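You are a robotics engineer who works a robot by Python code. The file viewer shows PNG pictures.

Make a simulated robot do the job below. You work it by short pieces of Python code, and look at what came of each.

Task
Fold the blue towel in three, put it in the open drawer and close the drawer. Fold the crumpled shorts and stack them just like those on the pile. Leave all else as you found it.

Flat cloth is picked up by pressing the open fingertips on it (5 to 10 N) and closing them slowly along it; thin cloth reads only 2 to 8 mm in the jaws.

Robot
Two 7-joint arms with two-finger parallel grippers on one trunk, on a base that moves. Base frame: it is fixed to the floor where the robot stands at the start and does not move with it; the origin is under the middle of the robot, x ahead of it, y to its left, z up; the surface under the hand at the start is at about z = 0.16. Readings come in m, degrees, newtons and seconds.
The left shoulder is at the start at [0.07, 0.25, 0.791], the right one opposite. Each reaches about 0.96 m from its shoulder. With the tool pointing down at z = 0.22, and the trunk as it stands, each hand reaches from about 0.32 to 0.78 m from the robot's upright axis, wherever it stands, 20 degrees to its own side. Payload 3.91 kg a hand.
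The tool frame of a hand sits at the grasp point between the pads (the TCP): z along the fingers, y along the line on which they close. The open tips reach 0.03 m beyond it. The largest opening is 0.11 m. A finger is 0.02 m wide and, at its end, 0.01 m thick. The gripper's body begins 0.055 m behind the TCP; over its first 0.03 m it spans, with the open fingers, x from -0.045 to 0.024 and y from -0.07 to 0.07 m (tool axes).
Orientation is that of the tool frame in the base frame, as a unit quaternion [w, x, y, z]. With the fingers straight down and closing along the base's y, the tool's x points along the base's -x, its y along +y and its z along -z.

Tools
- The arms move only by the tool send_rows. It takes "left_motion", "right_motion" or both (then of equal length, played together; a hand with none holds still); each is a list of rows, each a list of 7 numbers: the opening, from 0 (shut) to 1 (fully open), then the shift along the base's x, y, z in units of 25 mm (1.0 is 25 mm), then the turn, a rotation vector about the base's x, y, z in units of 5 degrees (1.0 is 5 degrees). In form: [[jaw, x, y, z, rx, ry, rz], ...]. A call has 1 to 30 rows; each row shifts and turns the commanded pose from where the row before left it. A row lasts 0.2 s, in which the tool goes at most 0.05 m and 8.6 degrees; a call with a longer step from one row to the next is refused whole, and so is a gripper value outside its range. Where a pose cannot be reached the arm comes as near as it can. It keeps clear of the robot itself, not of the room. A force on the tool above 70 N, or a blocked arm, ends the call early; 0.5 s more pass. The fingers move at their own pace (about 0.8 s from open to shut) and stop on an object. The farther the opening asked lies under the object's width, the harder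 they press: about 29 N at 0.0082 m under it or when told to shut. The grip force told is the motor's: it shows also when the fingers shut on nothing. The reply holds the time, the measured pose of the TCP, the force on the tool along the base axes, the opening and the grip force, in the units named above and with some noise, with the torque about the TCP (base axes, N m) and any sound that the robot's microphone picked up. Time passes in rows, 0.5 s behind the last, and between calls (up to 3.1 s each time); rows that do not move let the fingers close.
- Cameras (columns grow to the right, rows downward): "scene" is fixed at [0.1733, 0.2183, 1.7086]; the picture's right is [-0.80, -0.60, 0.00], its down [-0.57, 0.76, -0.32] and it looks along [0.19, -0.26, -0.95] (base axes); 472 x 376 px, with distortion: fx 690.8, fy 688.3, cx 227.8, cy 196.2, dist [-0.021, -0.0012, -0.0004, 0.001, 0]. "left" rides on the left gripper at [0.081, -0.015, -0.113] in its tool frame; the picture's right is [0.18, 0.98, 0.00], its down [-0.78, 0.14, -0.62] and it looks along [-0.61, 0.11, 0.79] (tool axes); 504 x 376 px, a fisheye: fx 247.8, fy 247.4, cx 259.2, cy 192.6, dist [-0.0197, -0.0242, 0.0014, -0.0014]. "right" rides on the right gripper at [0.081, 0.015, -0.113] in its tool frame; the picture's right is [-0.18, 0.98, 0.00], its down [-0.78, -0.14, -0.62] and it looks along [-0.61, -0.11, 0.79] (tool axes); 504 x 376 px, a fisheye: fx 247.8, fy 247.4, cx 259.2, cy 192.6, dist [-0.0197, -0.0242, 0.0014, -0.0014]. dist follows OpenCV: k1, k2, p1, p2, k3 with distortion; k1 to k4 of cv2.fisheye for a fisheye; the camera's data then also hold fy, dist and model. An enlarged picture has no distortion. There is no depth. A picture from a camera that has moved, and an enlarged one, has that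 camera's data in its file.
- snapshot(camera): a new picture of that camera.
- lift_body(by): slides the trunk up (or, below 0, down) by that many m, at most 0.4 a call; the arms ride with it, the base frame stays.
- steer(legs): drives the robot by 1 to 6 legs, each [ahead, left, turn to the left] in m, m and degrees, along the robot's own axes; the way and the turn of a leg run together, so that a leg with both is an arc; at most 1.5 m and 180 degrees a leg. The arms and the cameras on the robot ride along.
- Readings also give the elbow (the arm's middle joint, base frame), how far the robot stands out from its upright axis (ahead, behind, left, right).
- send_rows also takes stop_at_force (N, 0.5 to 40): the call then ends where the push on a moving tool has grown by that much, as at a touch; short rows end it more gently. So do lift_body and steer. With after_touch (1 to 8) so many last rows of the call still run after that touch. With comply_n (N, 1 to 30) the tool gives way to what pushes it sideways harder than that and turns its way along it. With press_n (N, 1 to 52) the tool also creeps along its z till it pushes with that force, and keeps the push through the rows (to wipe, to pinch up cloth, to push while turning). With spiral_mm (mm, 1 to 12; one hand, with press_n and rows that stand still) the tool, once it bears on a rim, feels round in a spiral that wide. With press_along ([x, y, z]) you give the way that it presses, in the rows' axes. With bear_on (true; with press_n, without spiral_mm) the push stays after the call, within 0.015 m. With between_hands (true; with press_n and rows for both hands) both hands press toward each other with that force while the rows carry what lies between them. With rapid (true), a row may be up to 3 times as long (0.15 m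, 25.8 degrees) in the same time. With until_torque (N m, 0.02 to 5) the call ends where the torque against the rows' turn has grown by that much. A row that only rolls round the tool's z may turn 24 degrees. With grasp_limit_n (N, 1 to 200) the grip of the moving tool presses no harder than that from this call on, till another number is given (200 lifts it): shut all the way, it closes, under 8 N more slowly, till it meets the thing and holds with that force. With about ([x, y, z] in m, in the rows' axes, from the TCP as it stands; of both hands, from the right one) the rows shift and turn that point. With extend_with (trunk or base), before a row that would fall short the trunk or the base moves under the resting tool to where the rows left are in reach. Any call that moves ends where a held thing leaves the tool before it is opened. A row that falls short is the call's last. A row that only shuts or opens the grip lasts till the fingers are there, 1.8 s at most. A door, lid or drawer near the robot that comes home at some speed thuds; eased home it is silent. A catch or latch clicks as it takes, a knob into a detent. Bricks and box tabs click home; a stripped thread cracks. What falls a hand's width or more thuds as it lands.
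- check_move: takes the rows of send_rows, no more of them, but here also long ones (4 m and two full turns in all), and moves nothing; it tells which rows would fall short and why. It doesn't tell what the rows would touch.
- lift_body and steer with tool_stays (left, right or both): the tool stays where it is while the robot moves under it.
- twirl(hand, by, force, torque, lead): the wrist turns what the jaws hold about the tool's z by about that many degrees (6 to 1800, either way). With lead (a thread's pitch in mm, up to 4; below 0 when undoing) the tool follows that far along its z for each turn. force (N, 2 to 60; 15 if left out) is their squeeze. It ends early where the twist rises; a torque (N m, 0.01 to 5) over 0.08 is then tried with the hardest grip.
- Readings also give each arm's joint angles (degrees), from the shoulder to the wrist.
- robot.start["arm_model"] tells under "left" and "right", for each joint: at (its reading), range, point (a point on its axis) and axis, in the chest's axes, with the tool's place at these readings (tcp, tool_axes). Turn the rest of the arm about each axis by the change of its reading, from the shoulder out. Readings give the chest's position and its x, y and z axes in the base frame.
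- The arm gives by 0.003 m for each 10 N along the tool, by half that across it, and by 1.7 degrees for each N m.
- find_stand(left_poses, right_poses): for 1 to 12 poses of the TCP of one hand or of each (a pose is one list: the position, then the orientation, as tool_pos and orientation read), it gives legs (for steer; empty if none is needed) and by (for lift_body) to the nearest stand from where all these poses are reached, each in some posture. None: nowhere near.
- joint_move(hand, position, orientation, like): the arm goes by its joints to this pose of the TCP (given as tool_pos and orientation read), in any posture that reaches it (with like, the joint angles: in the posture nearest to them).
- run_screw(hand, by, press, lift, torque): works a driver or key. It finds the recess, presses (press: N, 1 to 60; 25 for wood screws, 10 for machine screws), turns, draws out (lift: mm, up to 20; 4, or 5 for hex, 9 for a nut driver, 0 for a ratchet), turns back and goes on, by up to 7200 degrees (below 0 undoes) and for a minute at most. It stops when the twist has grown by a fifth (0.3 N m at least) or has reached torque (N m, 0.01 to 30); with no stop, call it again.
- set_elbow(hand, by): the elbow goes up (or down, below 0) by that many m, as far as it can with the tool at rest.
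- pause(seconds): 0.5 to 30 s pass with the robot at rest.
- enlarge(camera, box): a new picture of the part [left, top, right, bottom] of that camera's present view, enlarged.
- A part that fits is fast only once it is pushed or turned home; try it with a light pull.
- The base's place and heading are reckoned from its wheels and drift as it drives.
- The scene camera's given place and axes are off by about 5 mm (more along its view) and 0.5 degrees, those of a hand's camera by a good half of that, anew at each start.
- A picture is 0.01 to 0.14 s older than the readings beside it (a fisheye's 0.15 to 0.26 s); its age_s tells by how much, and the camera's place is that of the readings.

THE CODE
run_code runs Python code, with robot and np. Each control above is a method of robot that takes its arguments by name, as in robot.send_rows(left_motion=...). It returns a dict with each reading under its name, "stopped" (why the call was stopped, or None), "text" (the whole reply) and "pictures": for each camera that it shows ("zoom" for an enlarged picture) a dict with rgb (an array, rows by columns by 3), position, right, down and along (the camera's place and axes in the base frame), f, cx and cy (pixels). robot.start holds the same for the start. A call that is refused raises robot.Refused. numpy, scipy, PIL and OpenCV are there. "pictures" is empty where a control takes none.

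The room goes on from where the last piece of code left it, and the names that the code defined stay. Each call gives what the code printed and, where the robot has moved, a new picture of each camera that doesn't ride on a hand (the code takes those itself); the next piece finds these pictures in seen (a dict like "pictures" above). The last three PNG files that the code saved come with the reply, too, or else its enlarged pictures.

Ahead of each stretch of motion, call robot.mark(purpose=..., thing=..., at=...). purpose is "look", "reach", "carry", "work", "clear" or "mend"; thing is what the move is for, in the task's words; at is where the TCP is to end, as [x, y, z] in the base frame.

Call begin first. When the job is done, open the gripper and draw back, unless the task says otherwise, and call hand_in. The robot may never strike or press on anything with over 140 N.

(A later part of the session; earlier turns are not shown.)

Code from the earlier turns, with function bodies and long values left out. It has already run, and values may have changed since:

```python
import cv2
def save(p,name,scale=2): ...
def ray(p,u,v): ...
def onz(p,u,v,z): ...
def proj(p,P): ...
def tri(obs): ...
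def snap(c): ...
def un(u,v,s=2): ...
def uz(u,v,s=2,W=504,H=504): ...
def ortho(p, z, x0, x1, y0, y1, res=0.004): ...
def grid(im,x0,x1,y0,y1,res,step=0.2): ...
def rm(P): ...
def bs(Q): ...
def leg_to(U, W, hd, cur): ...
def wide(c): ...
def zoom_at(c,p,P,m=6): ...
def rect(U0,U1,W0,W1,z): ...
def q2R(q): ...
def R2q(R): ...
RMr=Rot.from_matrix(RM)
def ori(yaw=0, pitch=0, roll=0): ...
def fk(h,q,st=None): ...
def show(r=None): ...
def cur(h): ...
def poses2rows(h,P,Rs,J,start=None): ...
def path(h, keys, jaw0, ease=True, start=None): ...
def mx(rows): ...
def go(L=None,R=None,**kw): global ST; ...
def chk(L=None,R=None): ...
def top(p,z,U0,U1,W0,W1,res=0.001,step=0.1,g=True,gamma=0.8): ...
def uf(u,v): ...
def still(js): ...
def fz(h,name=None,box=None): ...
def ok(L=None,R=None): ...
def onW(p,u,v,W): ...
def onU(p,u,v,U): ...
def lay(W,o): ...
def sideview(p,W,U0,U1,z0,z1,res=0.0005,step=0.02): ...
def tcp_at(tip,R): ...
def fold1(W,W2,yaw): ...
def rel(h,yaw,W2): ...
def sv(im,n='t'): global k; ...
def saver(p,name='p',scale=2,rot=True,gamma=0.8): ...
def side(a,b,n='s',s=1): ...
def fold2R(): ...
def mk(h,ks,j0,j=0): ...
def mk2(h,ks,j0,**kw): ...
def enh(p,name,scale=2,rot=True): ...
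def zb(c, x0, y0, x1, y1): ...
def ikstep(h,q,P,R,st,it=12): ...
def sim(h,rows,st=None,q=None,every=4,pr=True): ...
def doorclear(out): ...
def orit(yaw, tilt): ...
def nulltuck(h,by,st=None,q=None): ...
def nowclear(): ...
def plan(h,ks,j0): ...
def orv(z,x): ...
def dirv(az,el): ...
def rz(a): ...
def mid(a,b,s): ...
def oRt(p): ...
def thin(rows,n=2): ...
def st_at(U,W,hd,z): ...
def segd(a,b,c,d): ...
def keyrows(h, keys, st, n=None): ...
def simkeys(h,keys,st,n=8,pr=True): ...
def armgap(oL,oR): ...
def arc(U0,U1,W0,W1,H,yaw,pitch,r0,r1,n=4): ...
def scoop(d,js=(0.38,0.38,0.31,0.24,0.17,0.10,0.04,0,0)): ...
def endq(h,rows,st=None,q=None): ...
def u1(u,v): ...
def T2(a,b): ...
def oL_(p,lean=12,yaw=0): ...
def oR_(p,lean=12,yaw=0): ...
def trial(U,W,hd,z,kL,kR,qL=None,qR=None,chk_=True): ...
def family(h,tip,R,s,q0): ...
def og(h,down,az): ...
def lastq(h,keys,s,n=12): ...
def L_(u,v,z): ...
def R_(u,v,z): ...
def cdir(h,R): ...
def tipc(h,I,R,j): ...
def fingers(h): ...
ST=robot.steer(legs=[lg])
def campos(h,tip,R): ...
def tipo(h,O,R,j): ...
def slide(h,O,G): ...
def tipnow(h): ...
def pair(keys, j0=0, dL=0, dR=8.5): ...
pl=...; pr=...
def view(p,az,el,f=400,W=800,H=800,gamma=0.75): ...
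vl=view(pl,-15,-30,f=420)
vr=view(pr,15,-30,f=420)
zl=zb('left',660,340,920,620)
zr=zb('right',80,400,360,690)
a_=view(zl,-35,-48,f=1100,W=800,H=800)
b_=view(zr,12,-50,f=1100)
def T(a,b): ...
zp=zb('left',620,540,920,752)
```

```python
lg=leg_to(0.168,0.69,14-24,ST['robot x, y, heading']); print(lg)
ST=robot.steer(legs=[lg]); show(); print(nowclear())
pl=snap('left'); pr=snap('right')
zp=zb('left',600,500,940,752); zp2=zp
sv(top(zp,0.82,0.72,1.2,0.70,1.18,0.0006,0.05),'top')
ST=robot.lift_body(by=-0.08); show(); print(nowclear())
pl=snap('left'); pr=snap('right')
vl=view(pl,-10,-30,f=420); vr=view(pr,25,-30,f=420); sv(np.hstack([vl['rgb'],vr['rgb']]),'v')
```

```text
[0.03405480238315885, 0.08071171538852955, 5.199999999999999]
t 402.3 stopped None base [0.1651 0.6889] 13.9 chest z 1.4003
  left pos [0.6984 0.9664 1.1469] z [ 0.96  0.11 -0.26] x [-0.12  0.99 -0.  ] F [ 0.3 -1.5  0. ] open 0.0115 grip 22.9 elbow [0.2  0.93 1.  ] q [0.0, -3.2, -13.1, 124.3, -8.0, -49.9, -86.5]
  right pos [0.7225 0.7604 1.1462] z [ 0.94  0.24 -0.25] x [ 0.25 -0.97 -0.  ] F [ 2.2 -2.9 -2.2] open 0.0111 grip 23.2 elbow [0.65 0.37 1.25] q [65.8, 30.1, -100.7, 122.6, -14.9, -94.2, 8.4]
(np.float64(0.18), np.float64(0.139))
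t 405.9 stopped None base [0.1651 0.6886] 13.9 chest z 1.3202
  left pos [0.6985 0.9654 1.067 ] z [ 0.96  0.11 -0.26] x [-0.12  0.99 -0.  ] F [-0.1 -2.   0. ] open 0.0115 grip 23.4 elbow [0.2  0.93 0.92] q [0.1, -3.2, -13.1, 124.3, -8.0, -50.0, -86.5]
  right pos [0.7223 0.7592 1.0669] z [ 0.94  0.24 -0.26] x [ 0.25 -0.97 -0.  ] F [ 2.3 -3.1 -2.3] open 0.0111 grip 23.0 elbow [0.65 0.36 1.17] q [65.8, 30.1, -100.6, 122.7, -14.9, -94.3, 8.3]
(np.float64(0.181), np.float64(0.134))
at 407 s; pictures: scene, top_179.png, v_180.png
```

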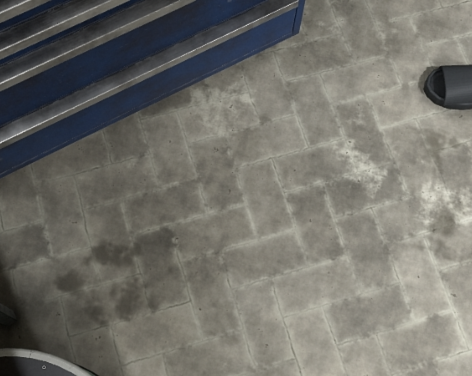

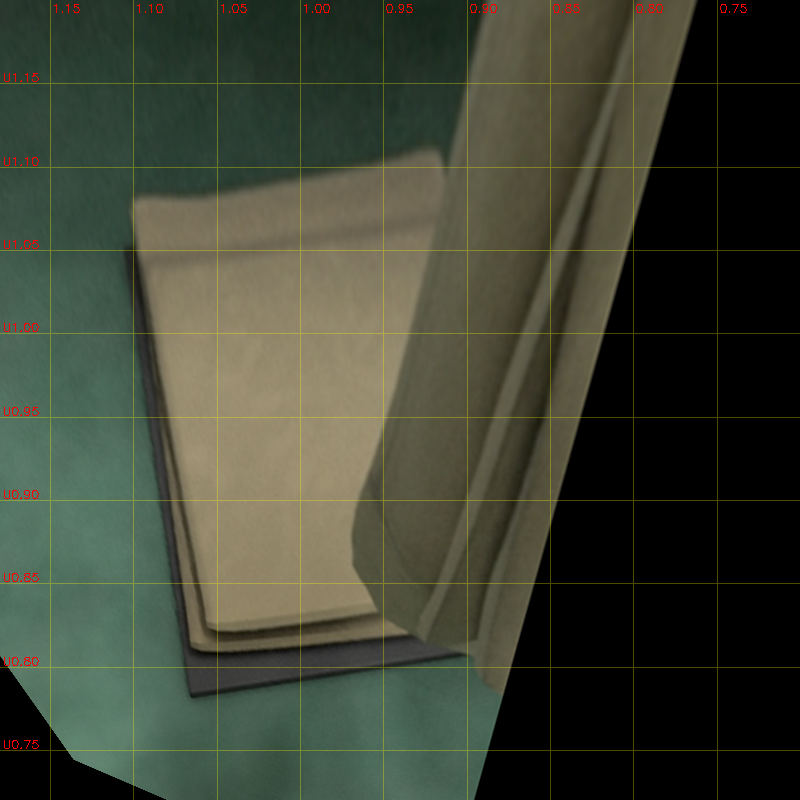

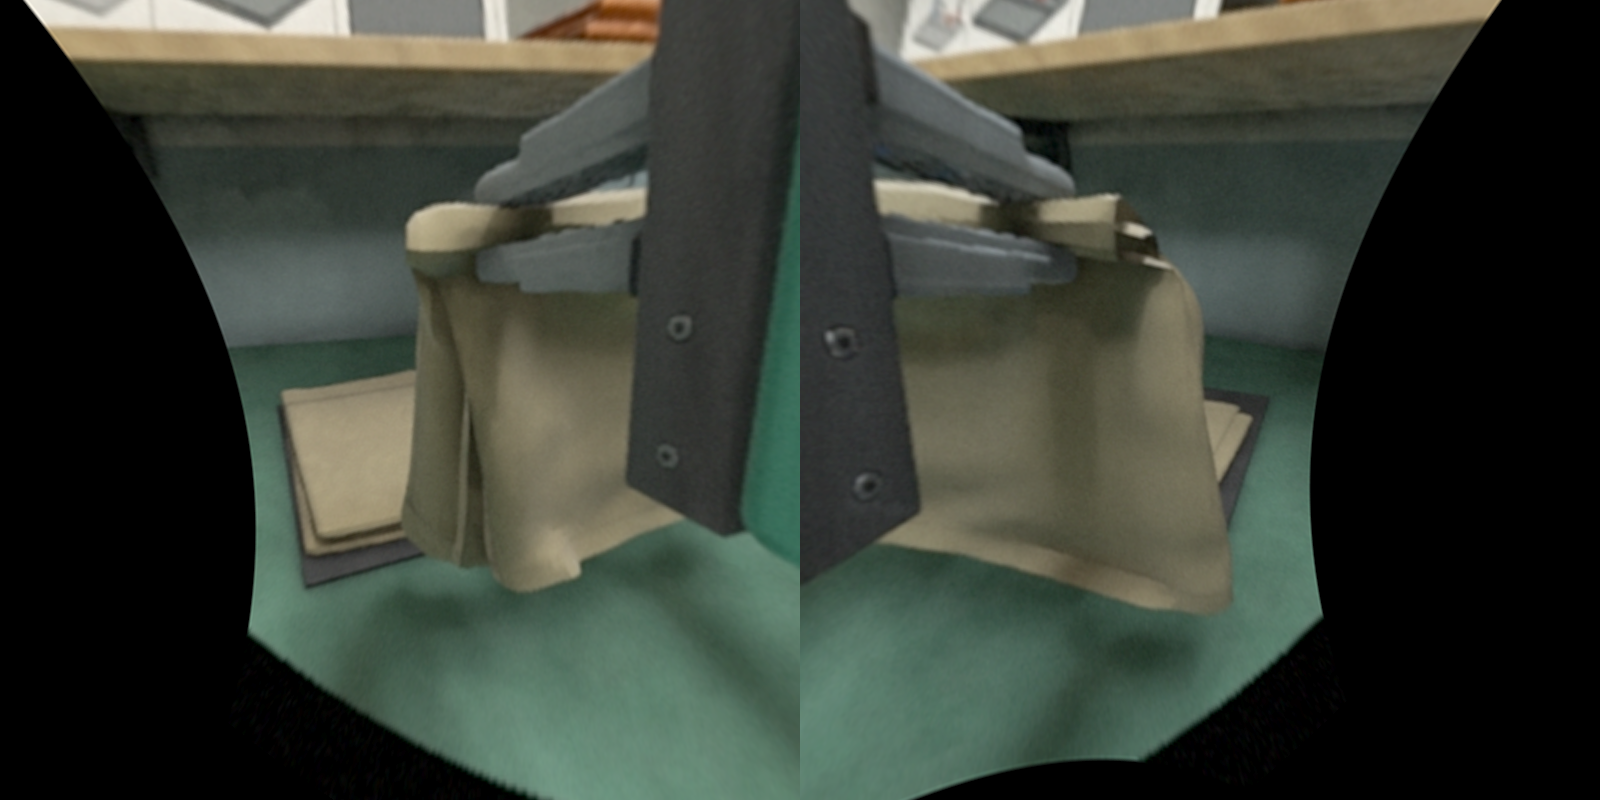

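```python
x,e=tri([(vl,140,120),(vr,1063-800,125)]); print('bracket top at wall',rm(x).round(3),e)
print('shelf lower front edge',[onz(vl,*uv,1.141) for uv in ((150,64),(600,72))] and [rm(onz(vl,*uv,1.141)).round(3) for uv in ((150,64),(600,72))],[rm(onz(vr,*uv,1.141)).round(3) for uv in ((200,75),(650,30))])
print('bracket front',rm(onz(vl,105,108,1.14)).round(3),rm(onz(vr,215,110,1.14)).round(3))
CF=np.array([0.873,0.926,0.0]); A9=dirv(9,0)
def at(s,z): return list(CF+A9*s+np.array([0,0,z]))
k1=[(7,at(-0.02,1.07),9,3,0),(18,at(0.205,1.06),9,-8,0)]
L,R=pair(k1)
a=sim('left',L,every=3); b=sim('right',R,every=3); print(doorclear(a)); chk(L,R)
for h,s in (('left',1),('right',-1)):
    R_=og(h,-8,9+(0 if s==1 else 8.5)); t=np.array(at(0.205,1.06))+s*0.1015*dirv(99,0); M=(RMr.inv()*R_).as_matrix()
    pts=[t+M@np.array([x_,y_,-0.085]) for x_ in (-0.045,0.024) for y_ in (-0.07,0.07)]; print(h,np.round(pts,3).tolist(),campos(h,t,R_).round(3))
```

```text
bracket top at wall [1.375 1.281 1.131] [0.0023, 0.0023]
shelf lower front edge [array([0.997, 1.147, 1.141]), array([0.97 , 0.8  , 1.141])] [array([0.963, 0.992, 1.141]), array([0.961, 0.655, 1.141])]
bracket front [1.337 1.31  1.14 ] [1.183 1.202 1.14 ]
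  left 3 elbow [0.22 0.94 0.92] wrist [0.54 0.96 1.1 ] [  3.  -3. -11. 119.  -8. -42. -86.] 0.0
  left 6 elbow [0.27 0.95 0.93] wrist [0.6  0.98 1.09] [ 10.  -2.  -9. 108.  -7. -33. -85.] 0.0
  left 9 elbow [0.32 0.96 0.95] wrist [0.66 1.   1.08] [ 18.  -3.  -8.  96.  -7. -24. -84.] 0.0
  left 12 elbow [0.38 0.97 0.98] wrist [0.74 1.01 1.06] [ 28.  -5.  -6.  77.  -9. -14. -83.] 0.0
  left 15 elbow [0.45 0.96 1.03] wrist [0.81 1.02 1.04] [ 39.  -7.  -1.  56. -11.  -1. -84.] 0.0
  left 18 elbow [0.48 0.96 1.06] wrist [0.84 1.02 1.03] [ 46.  -9.   3.  42. -12.  10. -86.] 0.0
  right 3 elbow [0.66 0.37 1.18] wrist [0.57 0.73 1.1 ] [  67.   29. -101.  117.  -19.  -89.   10.] 0.0
  right 6 elbow [0.67 0.4  1.18] wrist [0.64 0.75 1.09] [  69.   26. -101.  105.  -22.  -80.   13.] 0.0
  right 9 elbow [0.67 0.41 1.19] wrist [0.7  0.77 1.08] [  70.   23. -100.   93.  -25.  -71.   17.] 0.0
  right 12 elbow [0.67 0.45 1.19] wrist [0.78 0.78 1.06] [  70.   18. -100.   75.  -29.  -61.   24.] 0.0
  right 15 elbow [0.67 0.5  1.18] wrist [0.85 0.79 1.04] [  70.   12. -100.   56.  -36.  -51.   34.] 0.0
  right 18 elbow [0.67 0.53 1.18] wrist [0.88 0.79 1.03] [  70.    7. -101.   43.  -42.  -48.   42.] 0.0
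(np.float64(0.174), np.float64(0.13))
L 18 (0.0273, 1.75)
R 18 (0.0273, 1.75)
every row is in reach
left [[0.993, 1.002, 0.979], [0.974, 0.999, 1.117], [0.982, 1.07, 0.979], [0.963, 1.067, 1.117]] [0.909 1.116 1.025]
right [[0.988, 0.872, 1.117], [1.007, 0.878, 0.979], [1.009, 0.807, 1.117], [1.028, 0.813, 0.979]] [0.983 0.739 1.025]
at 407 s; pictures: scene
```

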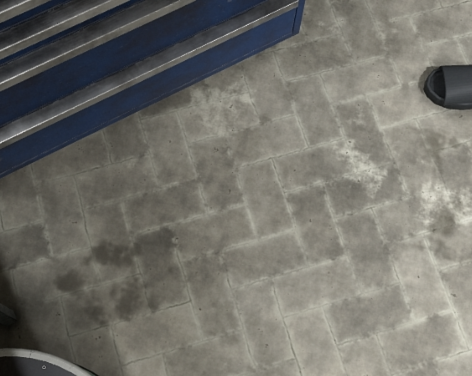

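```python
if ok(L,R):
    go(L,R)
    pl=snap('left'); pr=snap('right')
    vl=view(pl,-15,-35,f=420); vr=view(pr,35,-35,f=420); sv(np.hstack([vl['rgb'],vr['rgb']]),'v')
    zl=zb('left',640,360,940,680); zr=zb('right',60,380,380,700)
    sv(np.hstack([view(zl,-15,-48,f=900)['rgb'],view(zr,30,-48,f=900)['rgb']]),'v')
```

```text
L 18 (0.0273, 1.75)
R 18 (0.0273, 1.75)
every row is in reach
t 411.3 stopped None base [0.1651 0.6886] 13.9 chest z 1.3204
  left pos [1.0301 1.054  1.0565] z [0.98 0.16 0.14] x [-0.16  0.99  0.  ] F [ 0.3 -2.3  0.4] open 0.0111 grip 21.9 elbow [0.47 0.96 1.06] q [45.4, -9.0, 3.2, 44.2, -13.9, 8.5, -84.7]
  right pos [1.0631 0.8504 1.0549] z [0.94 0.3  0.14] x [ 0.3  -0.95  0.  ] F [ 1.6 -3.2 -2.8] open 0.0096 grip 19.5 elbow [0.66 0.53 1.18] q [69.4, 6.9, -99.4, 44.1, -42.9, -47.6, 41.2]
  > left joints allow a turn about the tool's z of: [120.0, -310.0]
  > right joints allow a turn about the tool's z of: [140.0, -230.0]
at 412 s; pictures: scene, v_181.png, v_182.png
```

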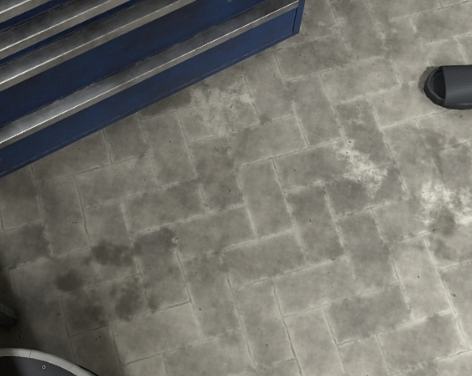

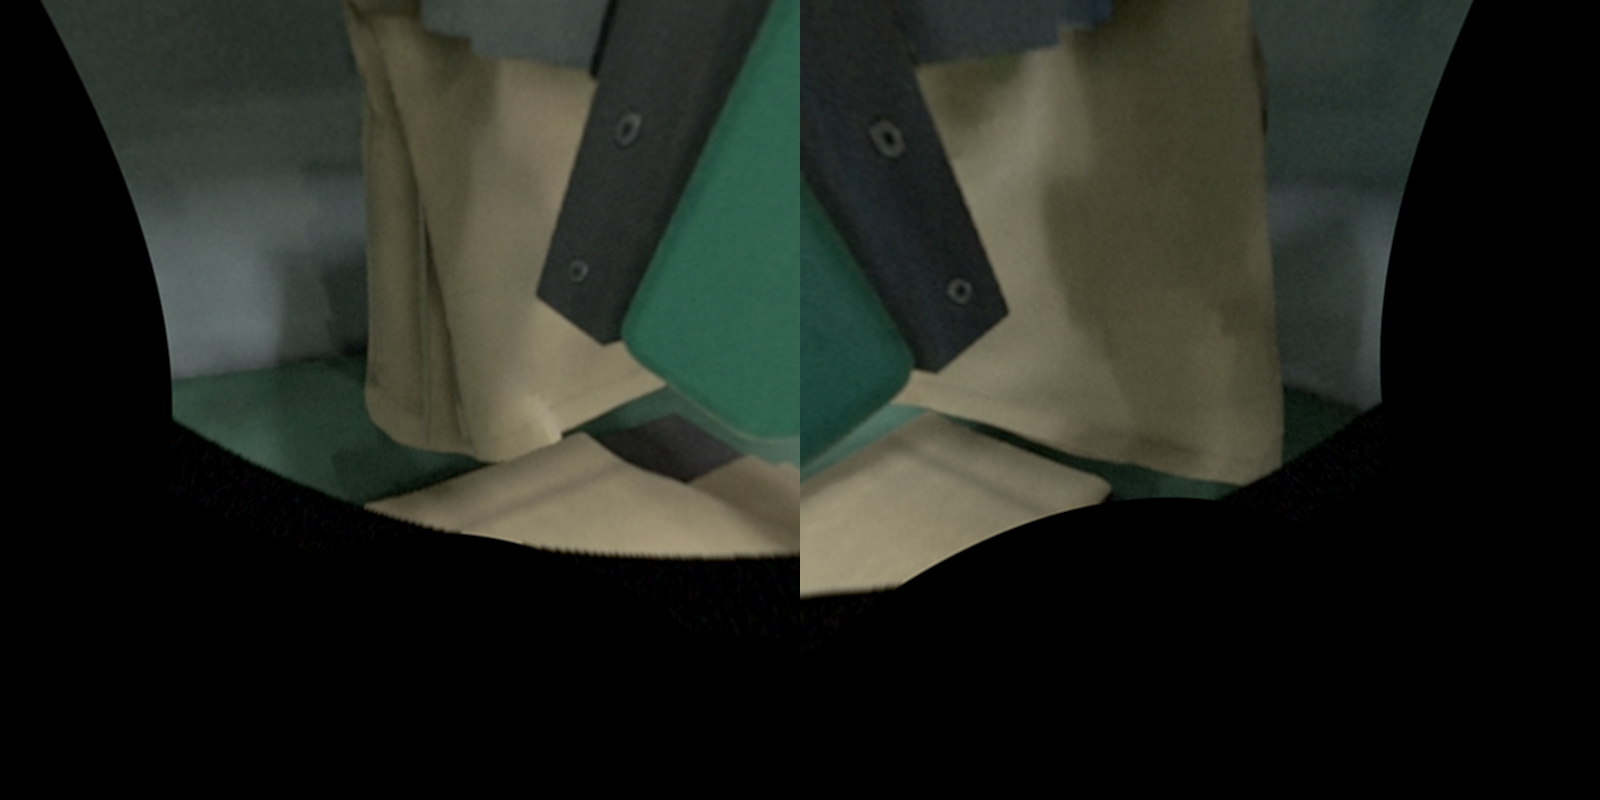

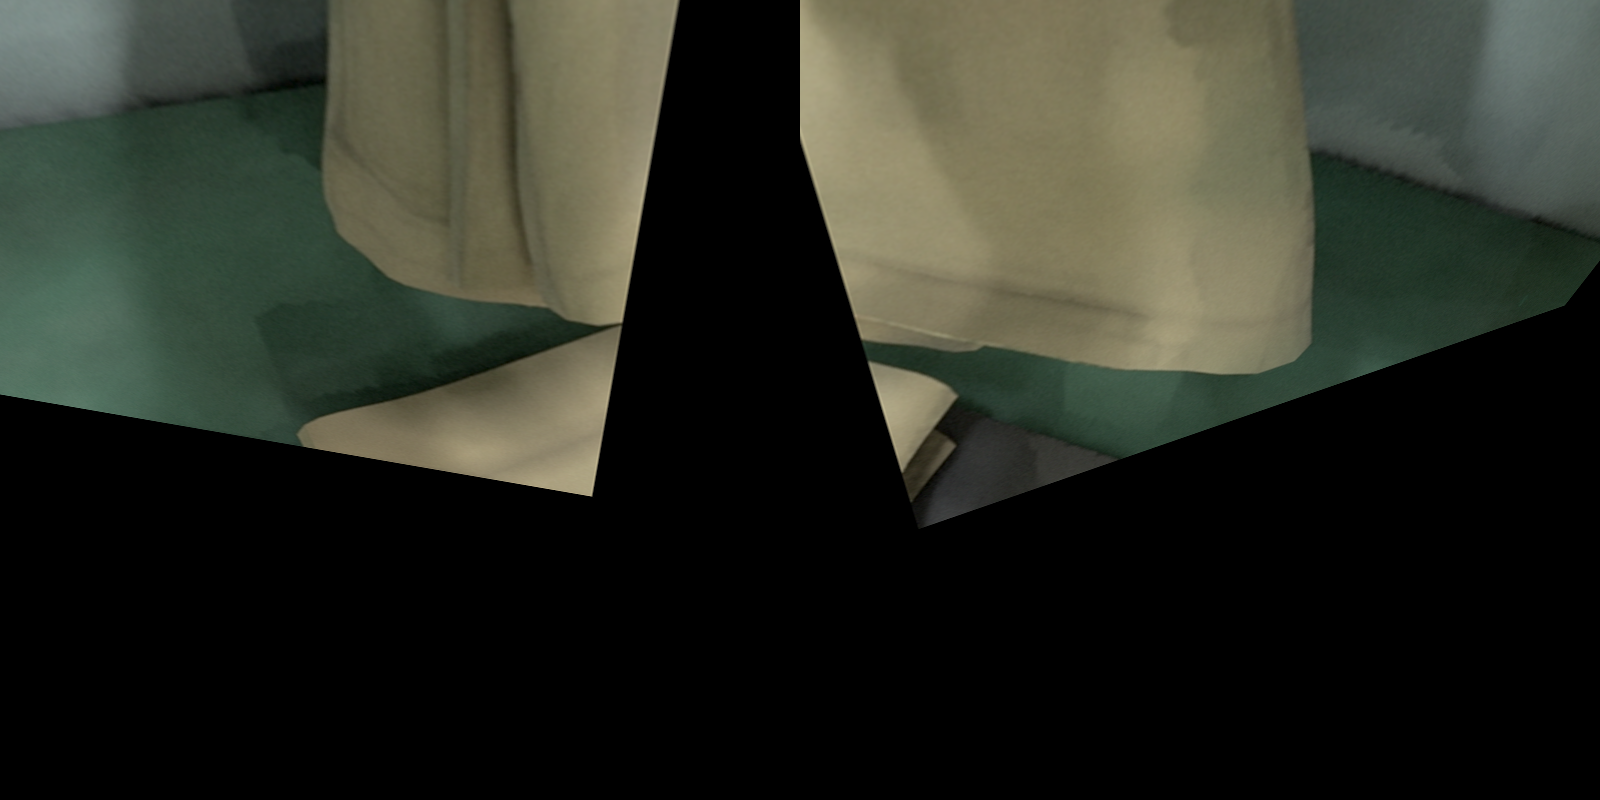

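```python
print(tipnow('left'),tipnow('right'),rm(pl['position']),rm(pr['position']))
a_=view(zl,-15,-48,f=900); b_=view(zr,30,-48,f=900)
for z in (0.84,0.85,0.86,0.87,0.88):
    print(z,'waist fold',rm(onz(a_,338,235,z)).round(3)[:2],'waist low',rm(onz(a_,460,297,z)).round(3)[:2],'near hem in',rm(onz(a_,590,324,z)).round(3)[:2],'near hem out',rm(onz(b_,505,350,z)).round(3)[:2],'near hem mid',rm(onz(b_,250,358,z)).round(3)[:2],'waist corner',rm(onz(b_,182,347,z)).round(3)[:2])
x,e=tri([(vl,583,433),(b_,158,396)]); print('pile waist corner',rm(x).round(3),e)
x,e=tri([(a_,298,433),(vr,930-800,413)]); print('pile waist fold',rm(x).round(3),e)
```

```text
[1.0594 1.0587 1.0606] [1.0914 0.8594 1.0591] [0.9096 1.1164 1.0262] [0.9826 0.7389 1.0255]
0.84 waist fold [1.148 1.074] waist low [1.108 1.044] near hem in [1.086 1.01 ] near hem out [1.16  0.806] near hem mid [1.12  0.868] waist corner [1.113 0.888]
0.85 waist fold [1.135 1.076] waist low [1.097 1.048] near hem in [1.077 1.015] near hem out [1.15  0.802] near hem mid [1.112 0.861] waist corner [1.106 0.88 ]
0.86 waist fold [1.122 1.078] waist low [1.087 1.052] near hem in [1.067 1.021] near hem out [1.141 0.798] near hem mid [1.105 0.854] waist corner [1.099 0.872]
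0.87 waist fold [1.11  1.081] waist low [1.076 1.055] near hem in [1.058 1.027] near hem out [1.131 0.795] near hem mid [1.098 0.847] waist corner [1.092 0.864]
0.88 waist fold [1.097 1.083] waist low [1.065 1.059] near hem in [1.048 1.033] near hem out [1.121 0.791] near hem mid [1.09 0.84] waist corner [1.085 0.856]
pile waist corner [1.118 0.908 0.81 ] [0.0047, 0.0047]
pile waist fold [1.09  1.1   0.808] [0.0028, 0.0028]
at 412 s; pictures: none, as the robot has not moved
```

```python
L,R=pair([(3,at(0.183,1.031),9,-5,0),(8,at(0.131,0.973),9,3,0),(13,at(0.076,0.913),9,12,0),(18,at(0.027,0.862),9,20,0),(21,at(0.007,0.850),9,22,0)])
a=sim('left',L,every=7); b=sim('right',R,every=7); dc=doorclear(a); print(dc,min(p[3][2] for p in a))
if ok(L,R) and min(dc)>0.05:
    go(L,R)
    pl=snap('left'); pr=snap('right')
    wl=wide('left'); wr=wide('right')
    zl=zb('left',300,300,750,750); zr=zb('right',250,300,700,750)
    sv(view(zl,-12,-30,f=620,W=1000,H=900)['rgb'],'vl'); sv(view(zr,38,-30,f=620,W=1000,H=900)['rgb'],'vr')
```

```text
left 7 elbow [0.41 0.96 1.  ] wrist [0.78 1.01 0.99] [ 33.  -7.  -3.  60. -12.  -4. -82.] 0.0
  left 14 elbow [0.34 0.96 0.96] wrist [0.71 1.   0.96] [ 21.  -4.  -7.  72. -10. -17. -81.] 0.0
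  left 21 elbow [0.29 0.96 0.94] wrist [0.66 1.   0.94] [ 14.  -2.  -8.  79.  -8. -25. -82.] 0.0
  right 7 elbow [0.66 0.49 1.15] wrist [0.82 0.78 0.99] [ 65.  13. -99.  59. -34. -52.  31.] 0.0
  right 14 elbow [0.65 0.46 1.13] wrist [0.75 0.77 0.96] [  61.   16. -101.   70.  -23.  -56.   23.] 0.0002
  right 21 elbow [0.64 0.44 1.11] wrist [0.7  0.77 0.93] [  58.   18. -102.   76.  -17.  -59.   19.] 0.0
(np.float64(0.173), np.float64(0.135)) 0.9367993693457354
L 21 (0.0159, 1.8)
R 21 (0.0159, 1.8)
every row is in reach
t 417.0 stopped None base [0.1651 0.6886] 13.9 chest z 1.3196
  left pos [0.8357 1.0233 0.8618] z [ 0.92  0.14 -0.37] x [-0.15  0.99 -0.  ] F [ 0.5 -2.5  1.8] open 0.0111 grip 21.9 elbow [0.29 0.96 0.94] q [14.0, -1.8, -8.8, 78.7, -7.3, -24.6, -81.7]
  right pos [0.8681 0.8179 0.8624] z [ 0.89  0.28 -0.37] x [ 0.3  -0.95 -0.  ] F [ 1.7 -1.8 -0.6] open 0.0096 grip 19.1 elbow [0.64 0.44 1.11] q [58.1, 17.6, -102.7, 75.9, -17.1, -59.0, 19.6]
  > left joints allow a turn about the tool's z of: [230.0, -30.0]
  > right joints allow a turn about the tool's z of: [220.0, -220.0]
at 417 s; pictures: scene, vl_183.png, vr_184.png
```

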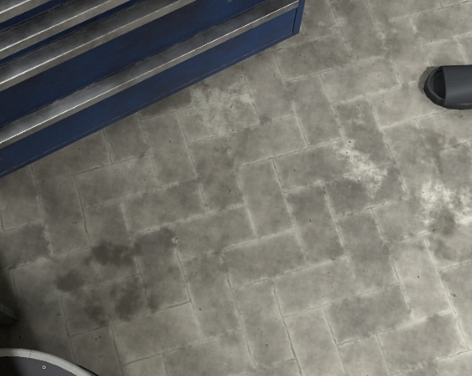

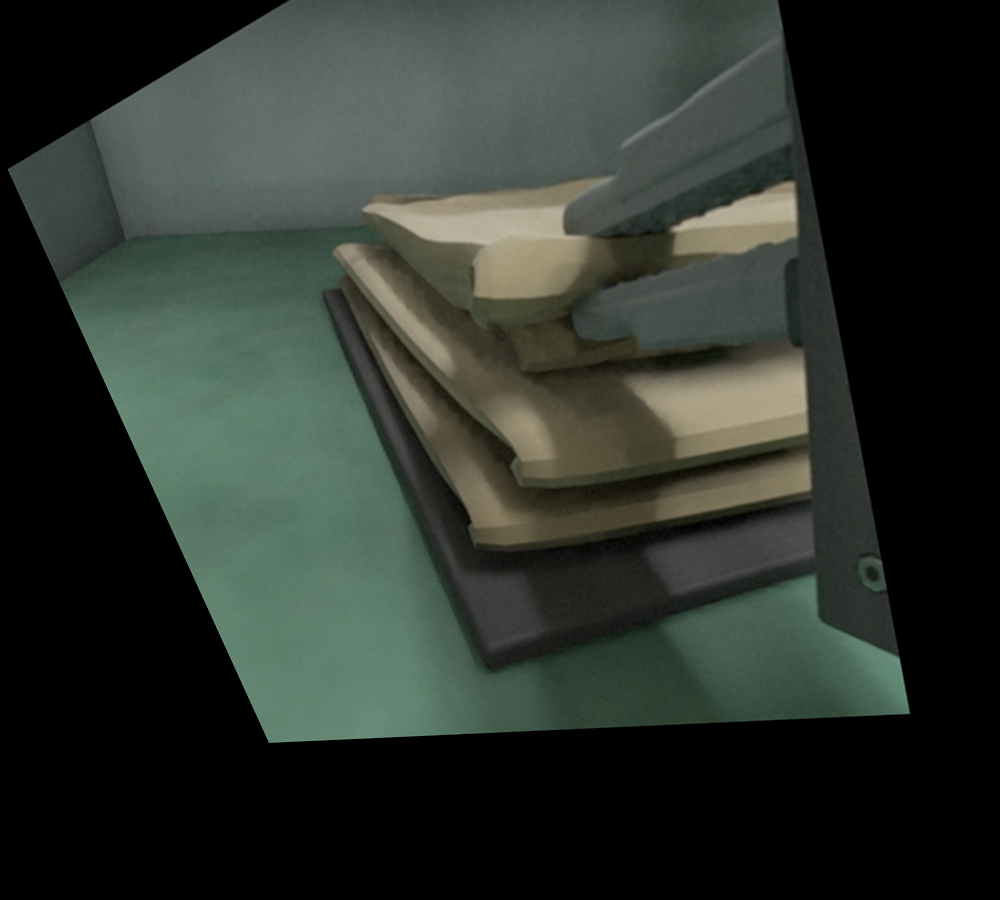

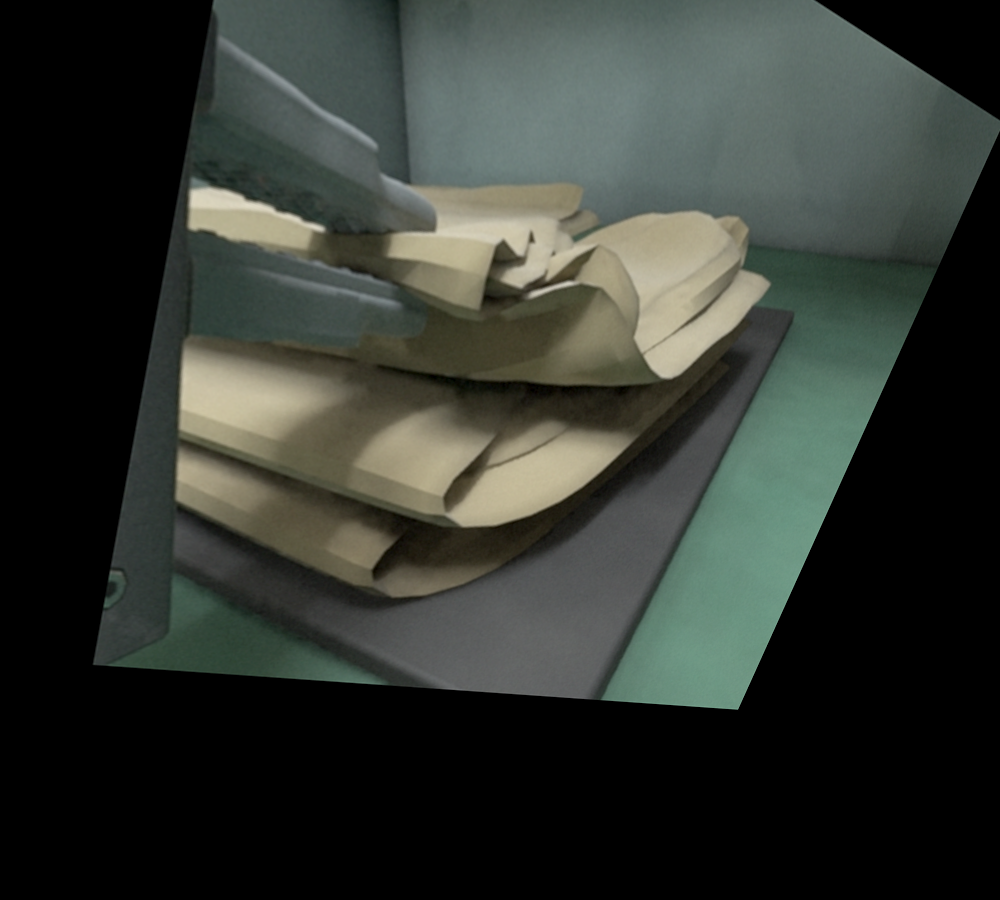

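```python
a_=view(zl,-12,-30,f=620,W=1000,H=900); b_=view(zr,38,-30,f=620,W=1000,H=900)
print(tipnow('left'),tipnow('right'))
for z in (0.85,0.855,0.86): print(z,'my corner L',rm(onz(a_,474,297,z)).round(3),'spine at finger L',rm(onz(a_,672,250,z)).round(3),'my corner R',rm(onz(b_,482,305,z)).round(3),'spine at finger R',rm(onz(b_,320,250,z)).round(3))
for z in (0.81,0.815,0.82): print(z,'pile corner L',rm(onz(a_,520,475,z)).round(3),rm(onz(a_,800,440,z)).round(3),'pile corner R',rm(onz(b_,445,515,z)).round(3),rm(onz(b_,190,435,z)).round(3))
for z in (0.795,0.8): print(z,'low corner L',rm(onz(a_,476,540,z)).round(3),'R',rm(onz(b_,375,580,z)).round(3))
z1=zb('right',380,480,560,660); z2=zb('left',440,470,640,670)
sv(view(z1,12,-14,f=2200,W=1000,H=700)['rgb'],'vr'); sv(view(z2,-5,-14,f=2000,W=1000,H=700)['rgb'],'vl')
```

```text
[0.8633 1.0275 0.8507] [0.8947 0.8262 0.8513]
0.85 my corner L [0.852 1.064 0.85 ] spine at finger L [0.887 0.999 0.85 ] my corner R [0.891 0.793 0.85 ] spine at finger R [0.904 0.867 0.85 ]
0.855 my corner L [0.835 1.067 0.855] spine at finger L [0.866 1.01  0.855] my corner R [0.878 0.782 0.855] spine at finger R [0.89  0.847 0.855]
0.86 my corner L [0.818 1.07  0.86 ] spine at finger L [0.844 1.021 0.86 ] my corner R [0.866 0.772 0.86 ] spine at finger R [0.875 0.827 0.86 ]
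0.81 pile corner L [0.838 1.056 0.81 ] [0.84  0.979 0.81 ] pile corner R [0.867 0.785 0.81 ] [0.852 0.865 0.81 ]
0.815 pile corner L [0.83  1.058 0.815] [0.832 0.986 0.815] pile corner R [0.862 0.78  0.815] [0.848 0.855 0.815]
0.82 pile corner L [0.823 1.06  0.82 ] [0.824 0.992 0.82 ] pile corner R [0.857 0.775 0.82 ] [0.844 0.845 0.82 ]
0.795 low corner L [0.834 1.068 0.795] R [0.854 0.795 0.795]
0.8 low corner L [0.828 1.069 0.8  ] R [0.85 0.79 0.8 ]
at 417 s; pictures: vr_185.png, vl_186.png
```

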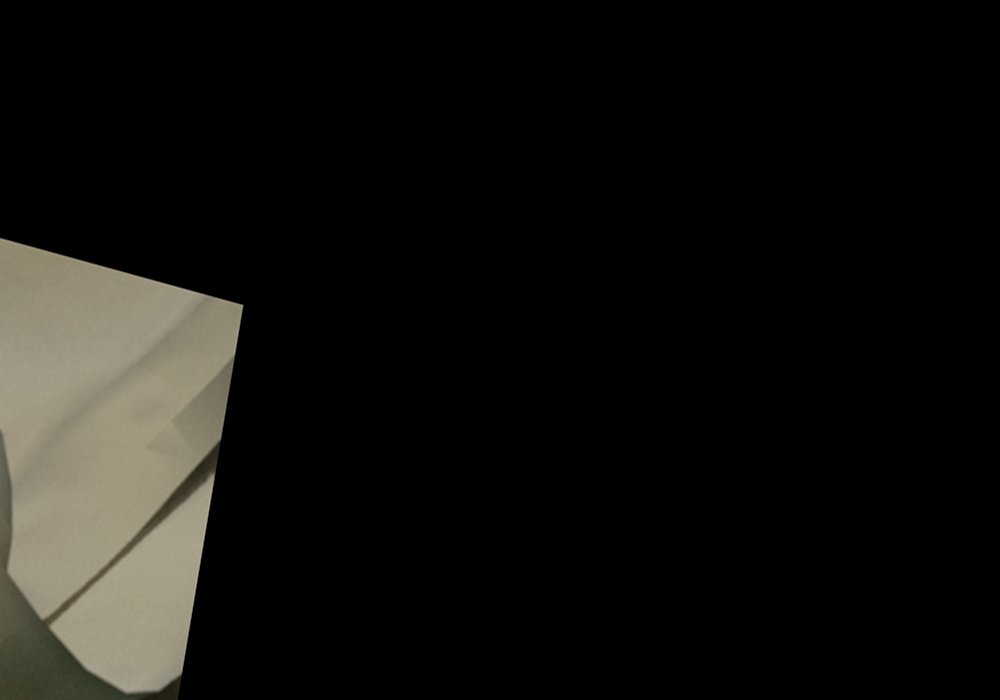

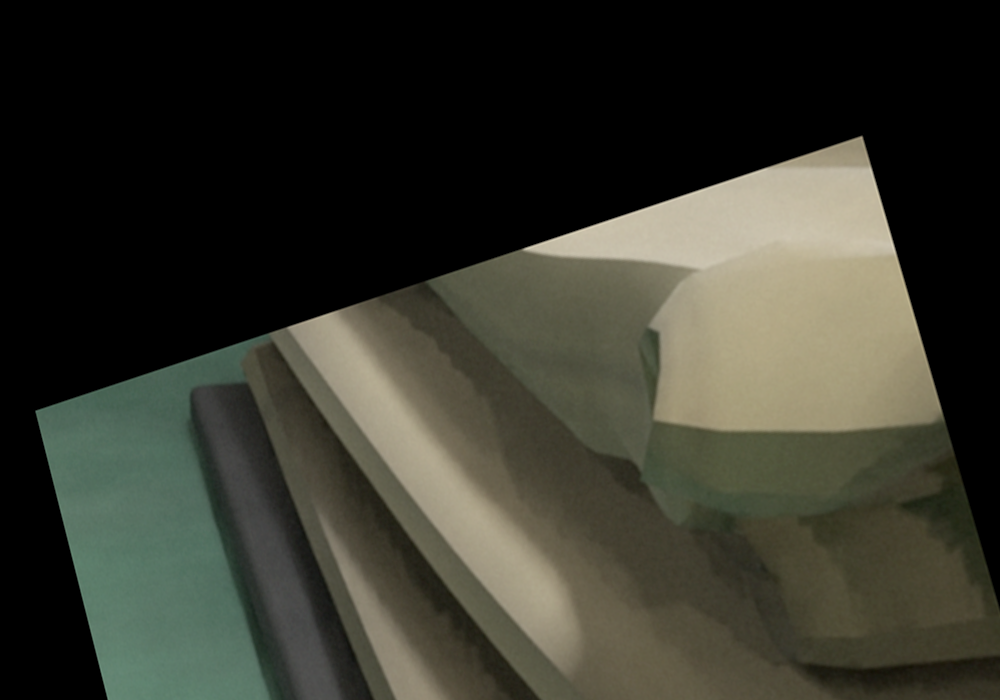

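```python
z1=zoom_at('right',pr,bs(np.array([[1.0,0.76,0.79],[1.10,0.78,0.86],[1.0,0.9,0.85],[1.12,0.93,0.86]])),m=4)
z2=zoom_at('left',pl,bs(np.array([[1.0,1.11,0.79],[1.12,1.12,0.85],[1.1,0.95,0.86],[0.98,1.0,0.83]])),m=4)
sv(view(z1,25,-16,f=1700,W=1000,H=700)['rgb'],'vr'); sv(view(z2,-12,-14,f=1700,W=1000,H=700)['rgb'],'vl')
```

```text
at 417 s; pictures: vr_187.png, vl_188.png
```

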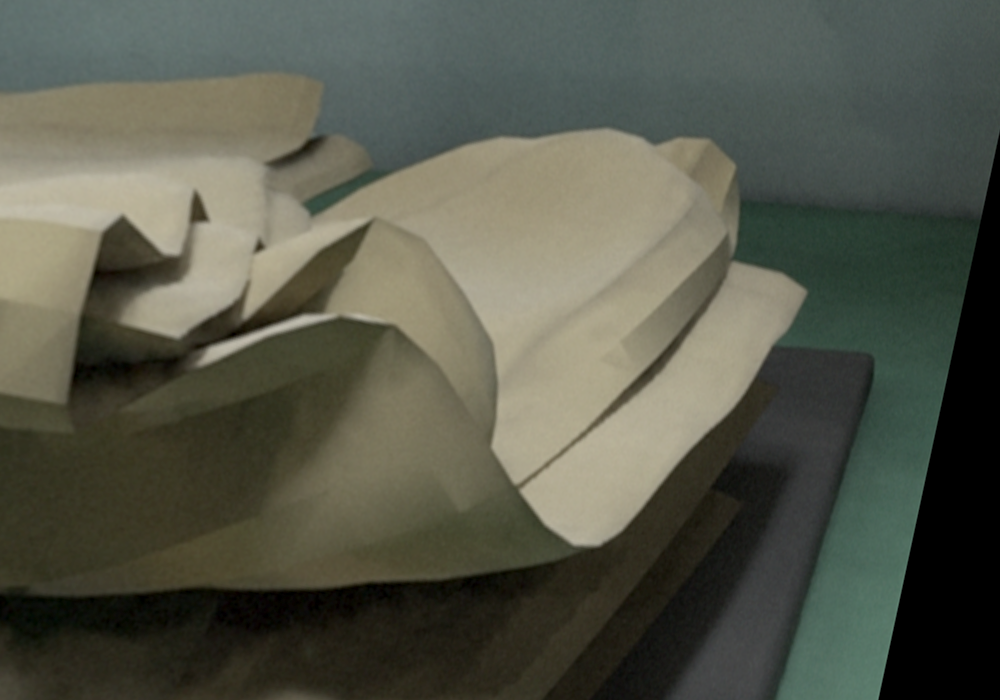

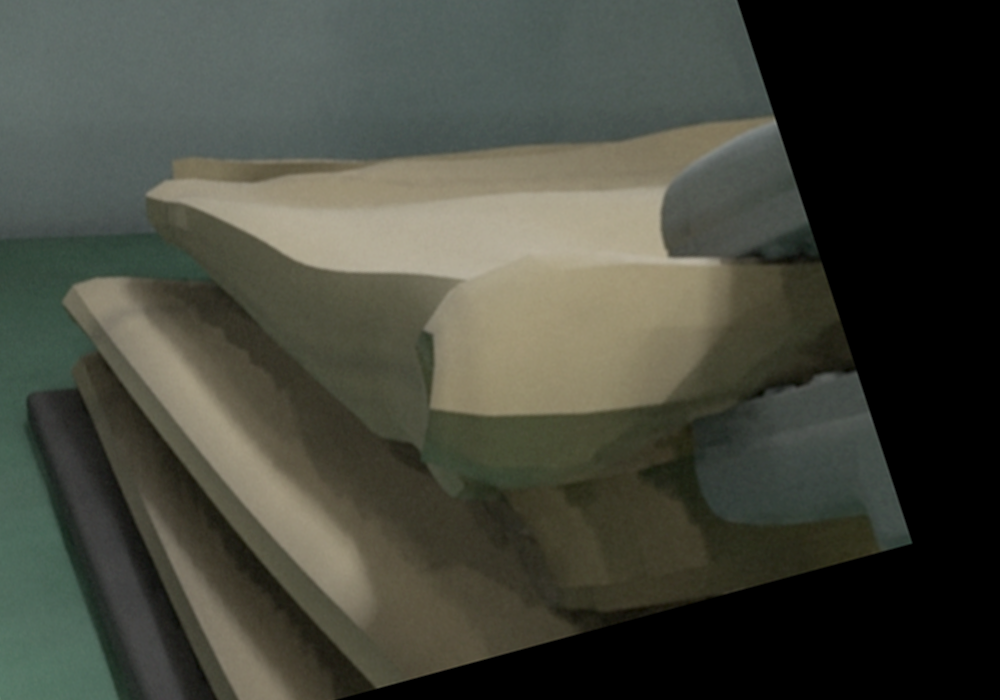

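```python
TL=tipnow('left'); TR=tipnow('right')
FL=TL-A9*0.014+np.array([0,-0.002,0]); FL[2]=0.8395; FR=TR-A9*0.024+np.array([0,-0.001,0]); FR[2]=0.8395
GL=og('left',22,9); GR=og('right',22,17.5)
L=plan('left',[(4,list(FL),GL,0)],0); R=plan('right',[(4,list(FR),GR,0)],0)
go(L,R)
robot.mark(purpose='clear',thing='shorts',at=[float(x) for x in bs([0.76,0.91,1.0])])
up=np.array([0.003,0,0.0075])
L=plan('left',[(1,list(FL),GL,0.12),(3,list(FL+up),GL,0.26),(8,list(FL+up-A9*0.06+[0,0,0.002]),GL,0.26),(19,[0.76,1.02,0.99],og('left',48,9),0.26)],0.1)
R=plan('right',[(1,list(FR),GR,0.11),(3,list(FR+up),GR,0.25),(8,list(FR+up-A9*0.06+[0,0,0.002]),GR,0.25),(19,[0.80,0.80,0.99],og('right',48,14),0.25)],0.09)
a=sim('left',L,every=10); b=sim('right',R,every=10); dc=doorclear(a); print(dc)
if ok(L,R) and min(dc)>0.05:
    go(L,R)
    pl=snap('left'); pr=snap('right')
    zl=zoom_at('left',pl,rect(0.8,1.12,0.78,1.12,0.83)); zr=zoom_at('right',pr,rect(0.8,1.12,0.76,1.12,0.83))
    sv(view(zl,-20,-42,f=800,W=1000,H=800)['rgb'],'vl'); sv(view(zr,45,-42,f=800,W=1000,H=800)['rgb'],'vr')
    sv(np.hstack([top(zl,0.835,0.75,1.17,0.72,1.16,0.0008,0.05),top(zr,0.835,0.75,1.17,0.72,1.16,0.0008,0.05)]),'top')
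```

```text
t 418.5 stopped None base [0.1651 0.6886] 13.9 chest z 1.3205
  left pos [0.8217 1.0194 0.8507] z [ 0.92  0.15 -0.37] x [-0.16  0.99 -0.  ] F [-0.3 -1.8  2.5] open 0.0107 grip 21.1 elbow [0.28 0.95 0.93] q [11.8, -2.4, -8.2, 79.5, -8.7, -23.3, -81.2]
  right pos [0.8443 0.8135 0.8508] z [ 0.88  0.28 -0.38] x [ 0.3  -0.95  0.  ] F [ 3.  -1.7 -1.3] open 0.0096 grip 19.8 elbow [0.63 0.44 1.11] q [56.9, 18.1, -104.2, 78.3, -18.1, -61.7, 20.6]
  > left joints allow a turn about the tool's z of: [230.0, -30.0]
  > right joints allow a turn about the tool's z of: [220.0, -220.0]
  left 10 elbow [0.22 0.96 0.92] wrist [0.59 0.98 0.96] [  4.  -0. -10.  95.  -7. -36. -82.] 0.0
  left 19 elbow [0.31 0.98 0.94] wrist [0.61 1.   1.16] [ 17.  -0.  -9. 111.  -1. -86. -86.] 0.0
  right 10 elbow [0.64 0.41 1.11] wrist [0.62 0.75 0.96] [  57.   22. -104.   92.  -13.  -70.   16.] 0.0
  right 19 elbow [0.67 0.4  1.2 ] wrist [0.66 0.76 1.16] [ 71.  26. -93. 106.  28. -80.  -2.] 0.0
(np.float64(0.158), np.float64(0.115))
L 19 (0.0207, 2.36)
R 19 (0.0205, 2.38)
every row is in reach
t 423.9 stopped None base [0.1651 0.6886] 13.9 chest z 1.3204
  left pos [0.7411 1.0172 1.0107] z [ 0.66  0.1  -0.74] x [-0.15  0.99 -0.  ] F [-0.1 -0.   1. ] open 0.0285 grip 0.0 elbow [0.31 0.97 0.94] q [17.0, -0.7, -8.6, 110.7, -0.5, -85.4, -86.5]
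  right pos [0.7818 0.7955 1.0114] z [ 0.65  0.17 -0.74] x [ 0.24 -0.97 -0.01] F [ 2.  -2.5 -0.8] open 0.0278 grip 0.0 elbow [0.67 0.4  1.2 ] q [71.1, 26.1, -93.0, 106.0, 28.1, -79.6, -2.1]
  > left joints allow a turn about the tool's z of: [200.0, -20.0]
  > right joints allow a turn about the tool's z of: [240.0, -210.0]
at 424 s; pictures: scene, vl_189.png, vr_190.png, top_191.png
```

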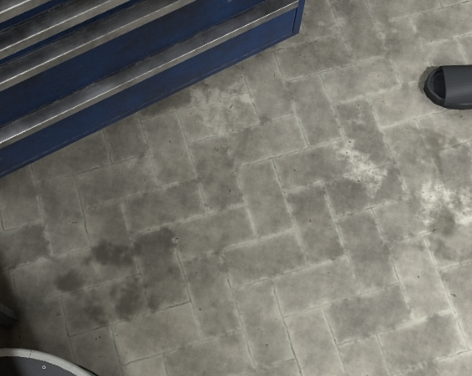

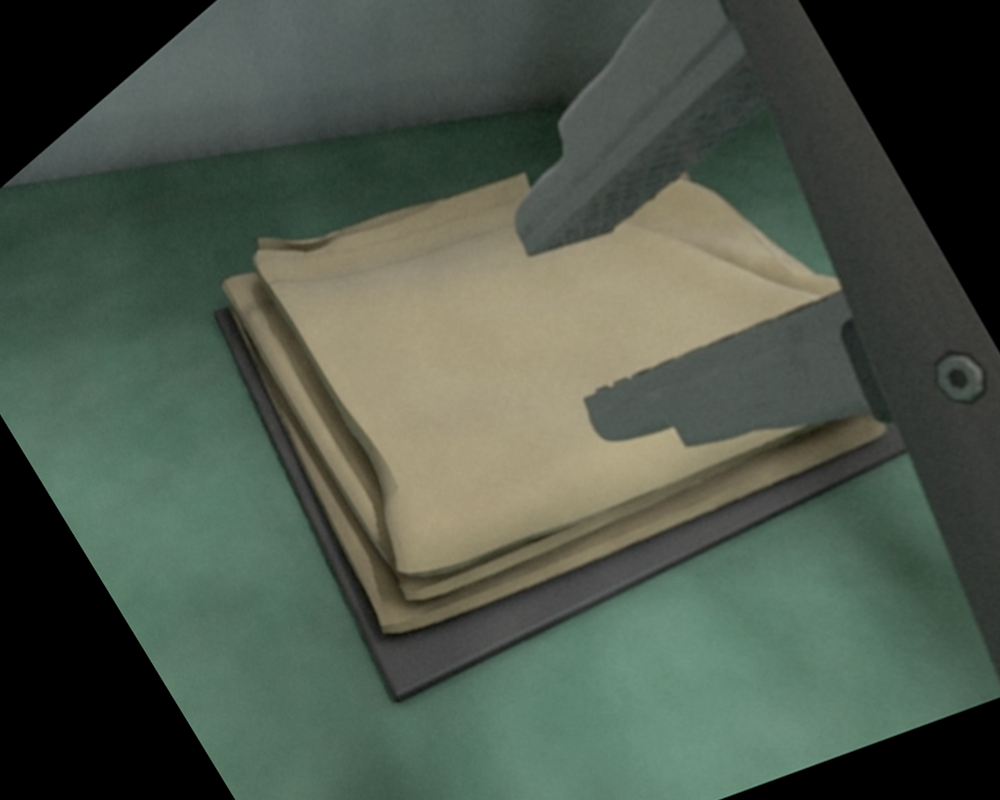

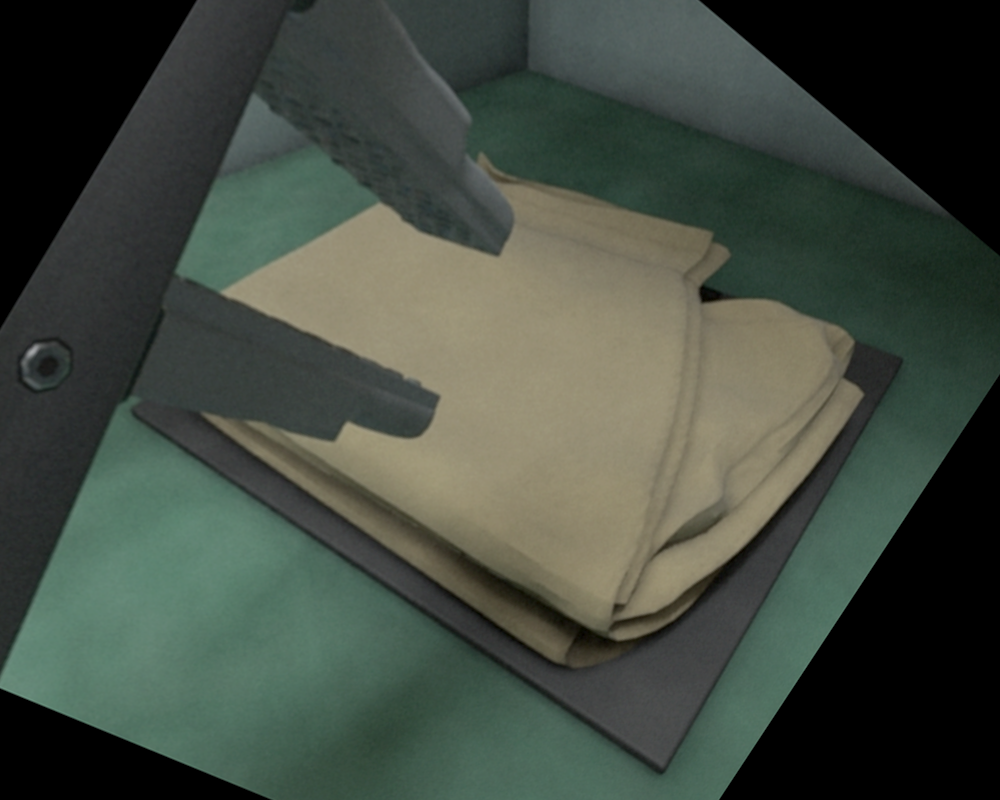

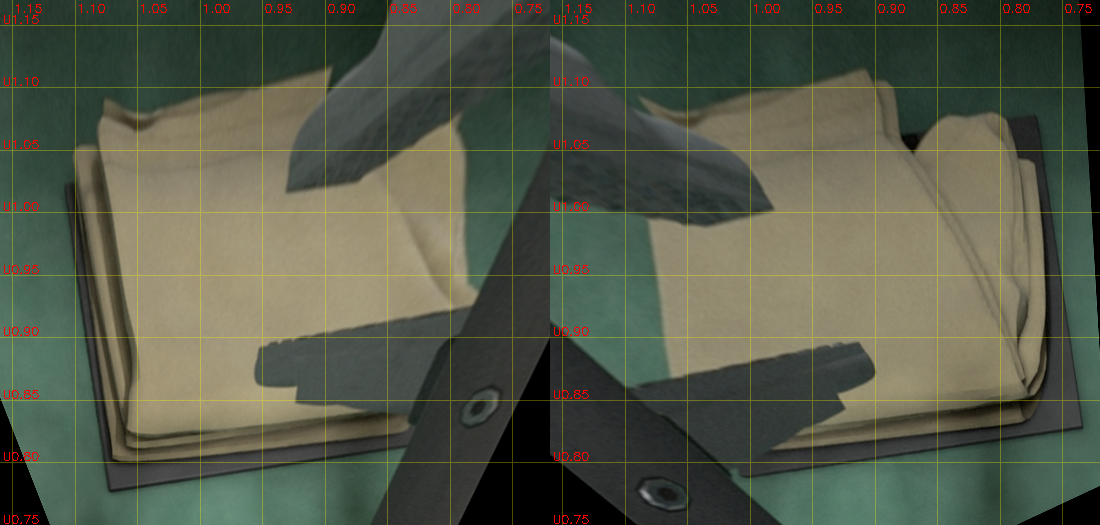

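```python
a_=view(zl,-20,-42,f=800,W=1000,H=800); b_=view(zr,45,-42,f=800,W=1000,H=800)
for nm,p,q in (('waist corner top',(526,175),(712,233)),('waist fold tip',(259,239),(483,152)),('hem corner',(688,175),(838,326))):
    x,e=tri([(a_,*p),(b_,*q)]); print(nm,rm(x).round(3),e)
z1=zoom_at('right',pr,rect(0.97,1.11,0.76,0.92,0.83),m=3); sv(view(z1,16,-32,f=2400,W=1000,H=800)['rgb'],'vr')
z2=zoom_at('right',pr,rect(0.83,0.98,0.75,0.88,0.82),m=3); sv(view(z2,28,-50,f=1900,W=1000,H=800)['rgb'],'vr')
z3=zoom_at('left',pl,rect(0.8,1.1,1.02,1.11,0.82),m=3); sv(view(z3,-7,-45,f=1400,W=1000,H=900)['rgb'],'vl')
```

```text
waist corner top [1.1   0.9   0.842] [0.0009, 0.0009]
waist fold tip [1.083 1.076 0.84 ] [0.0015, 0.0015]
hem corner [1.062 0.802 0.845] [0.0022, 0.0022]
at 424 s; pictures: vr_192.png, vr_193.png, vl_194.png
```

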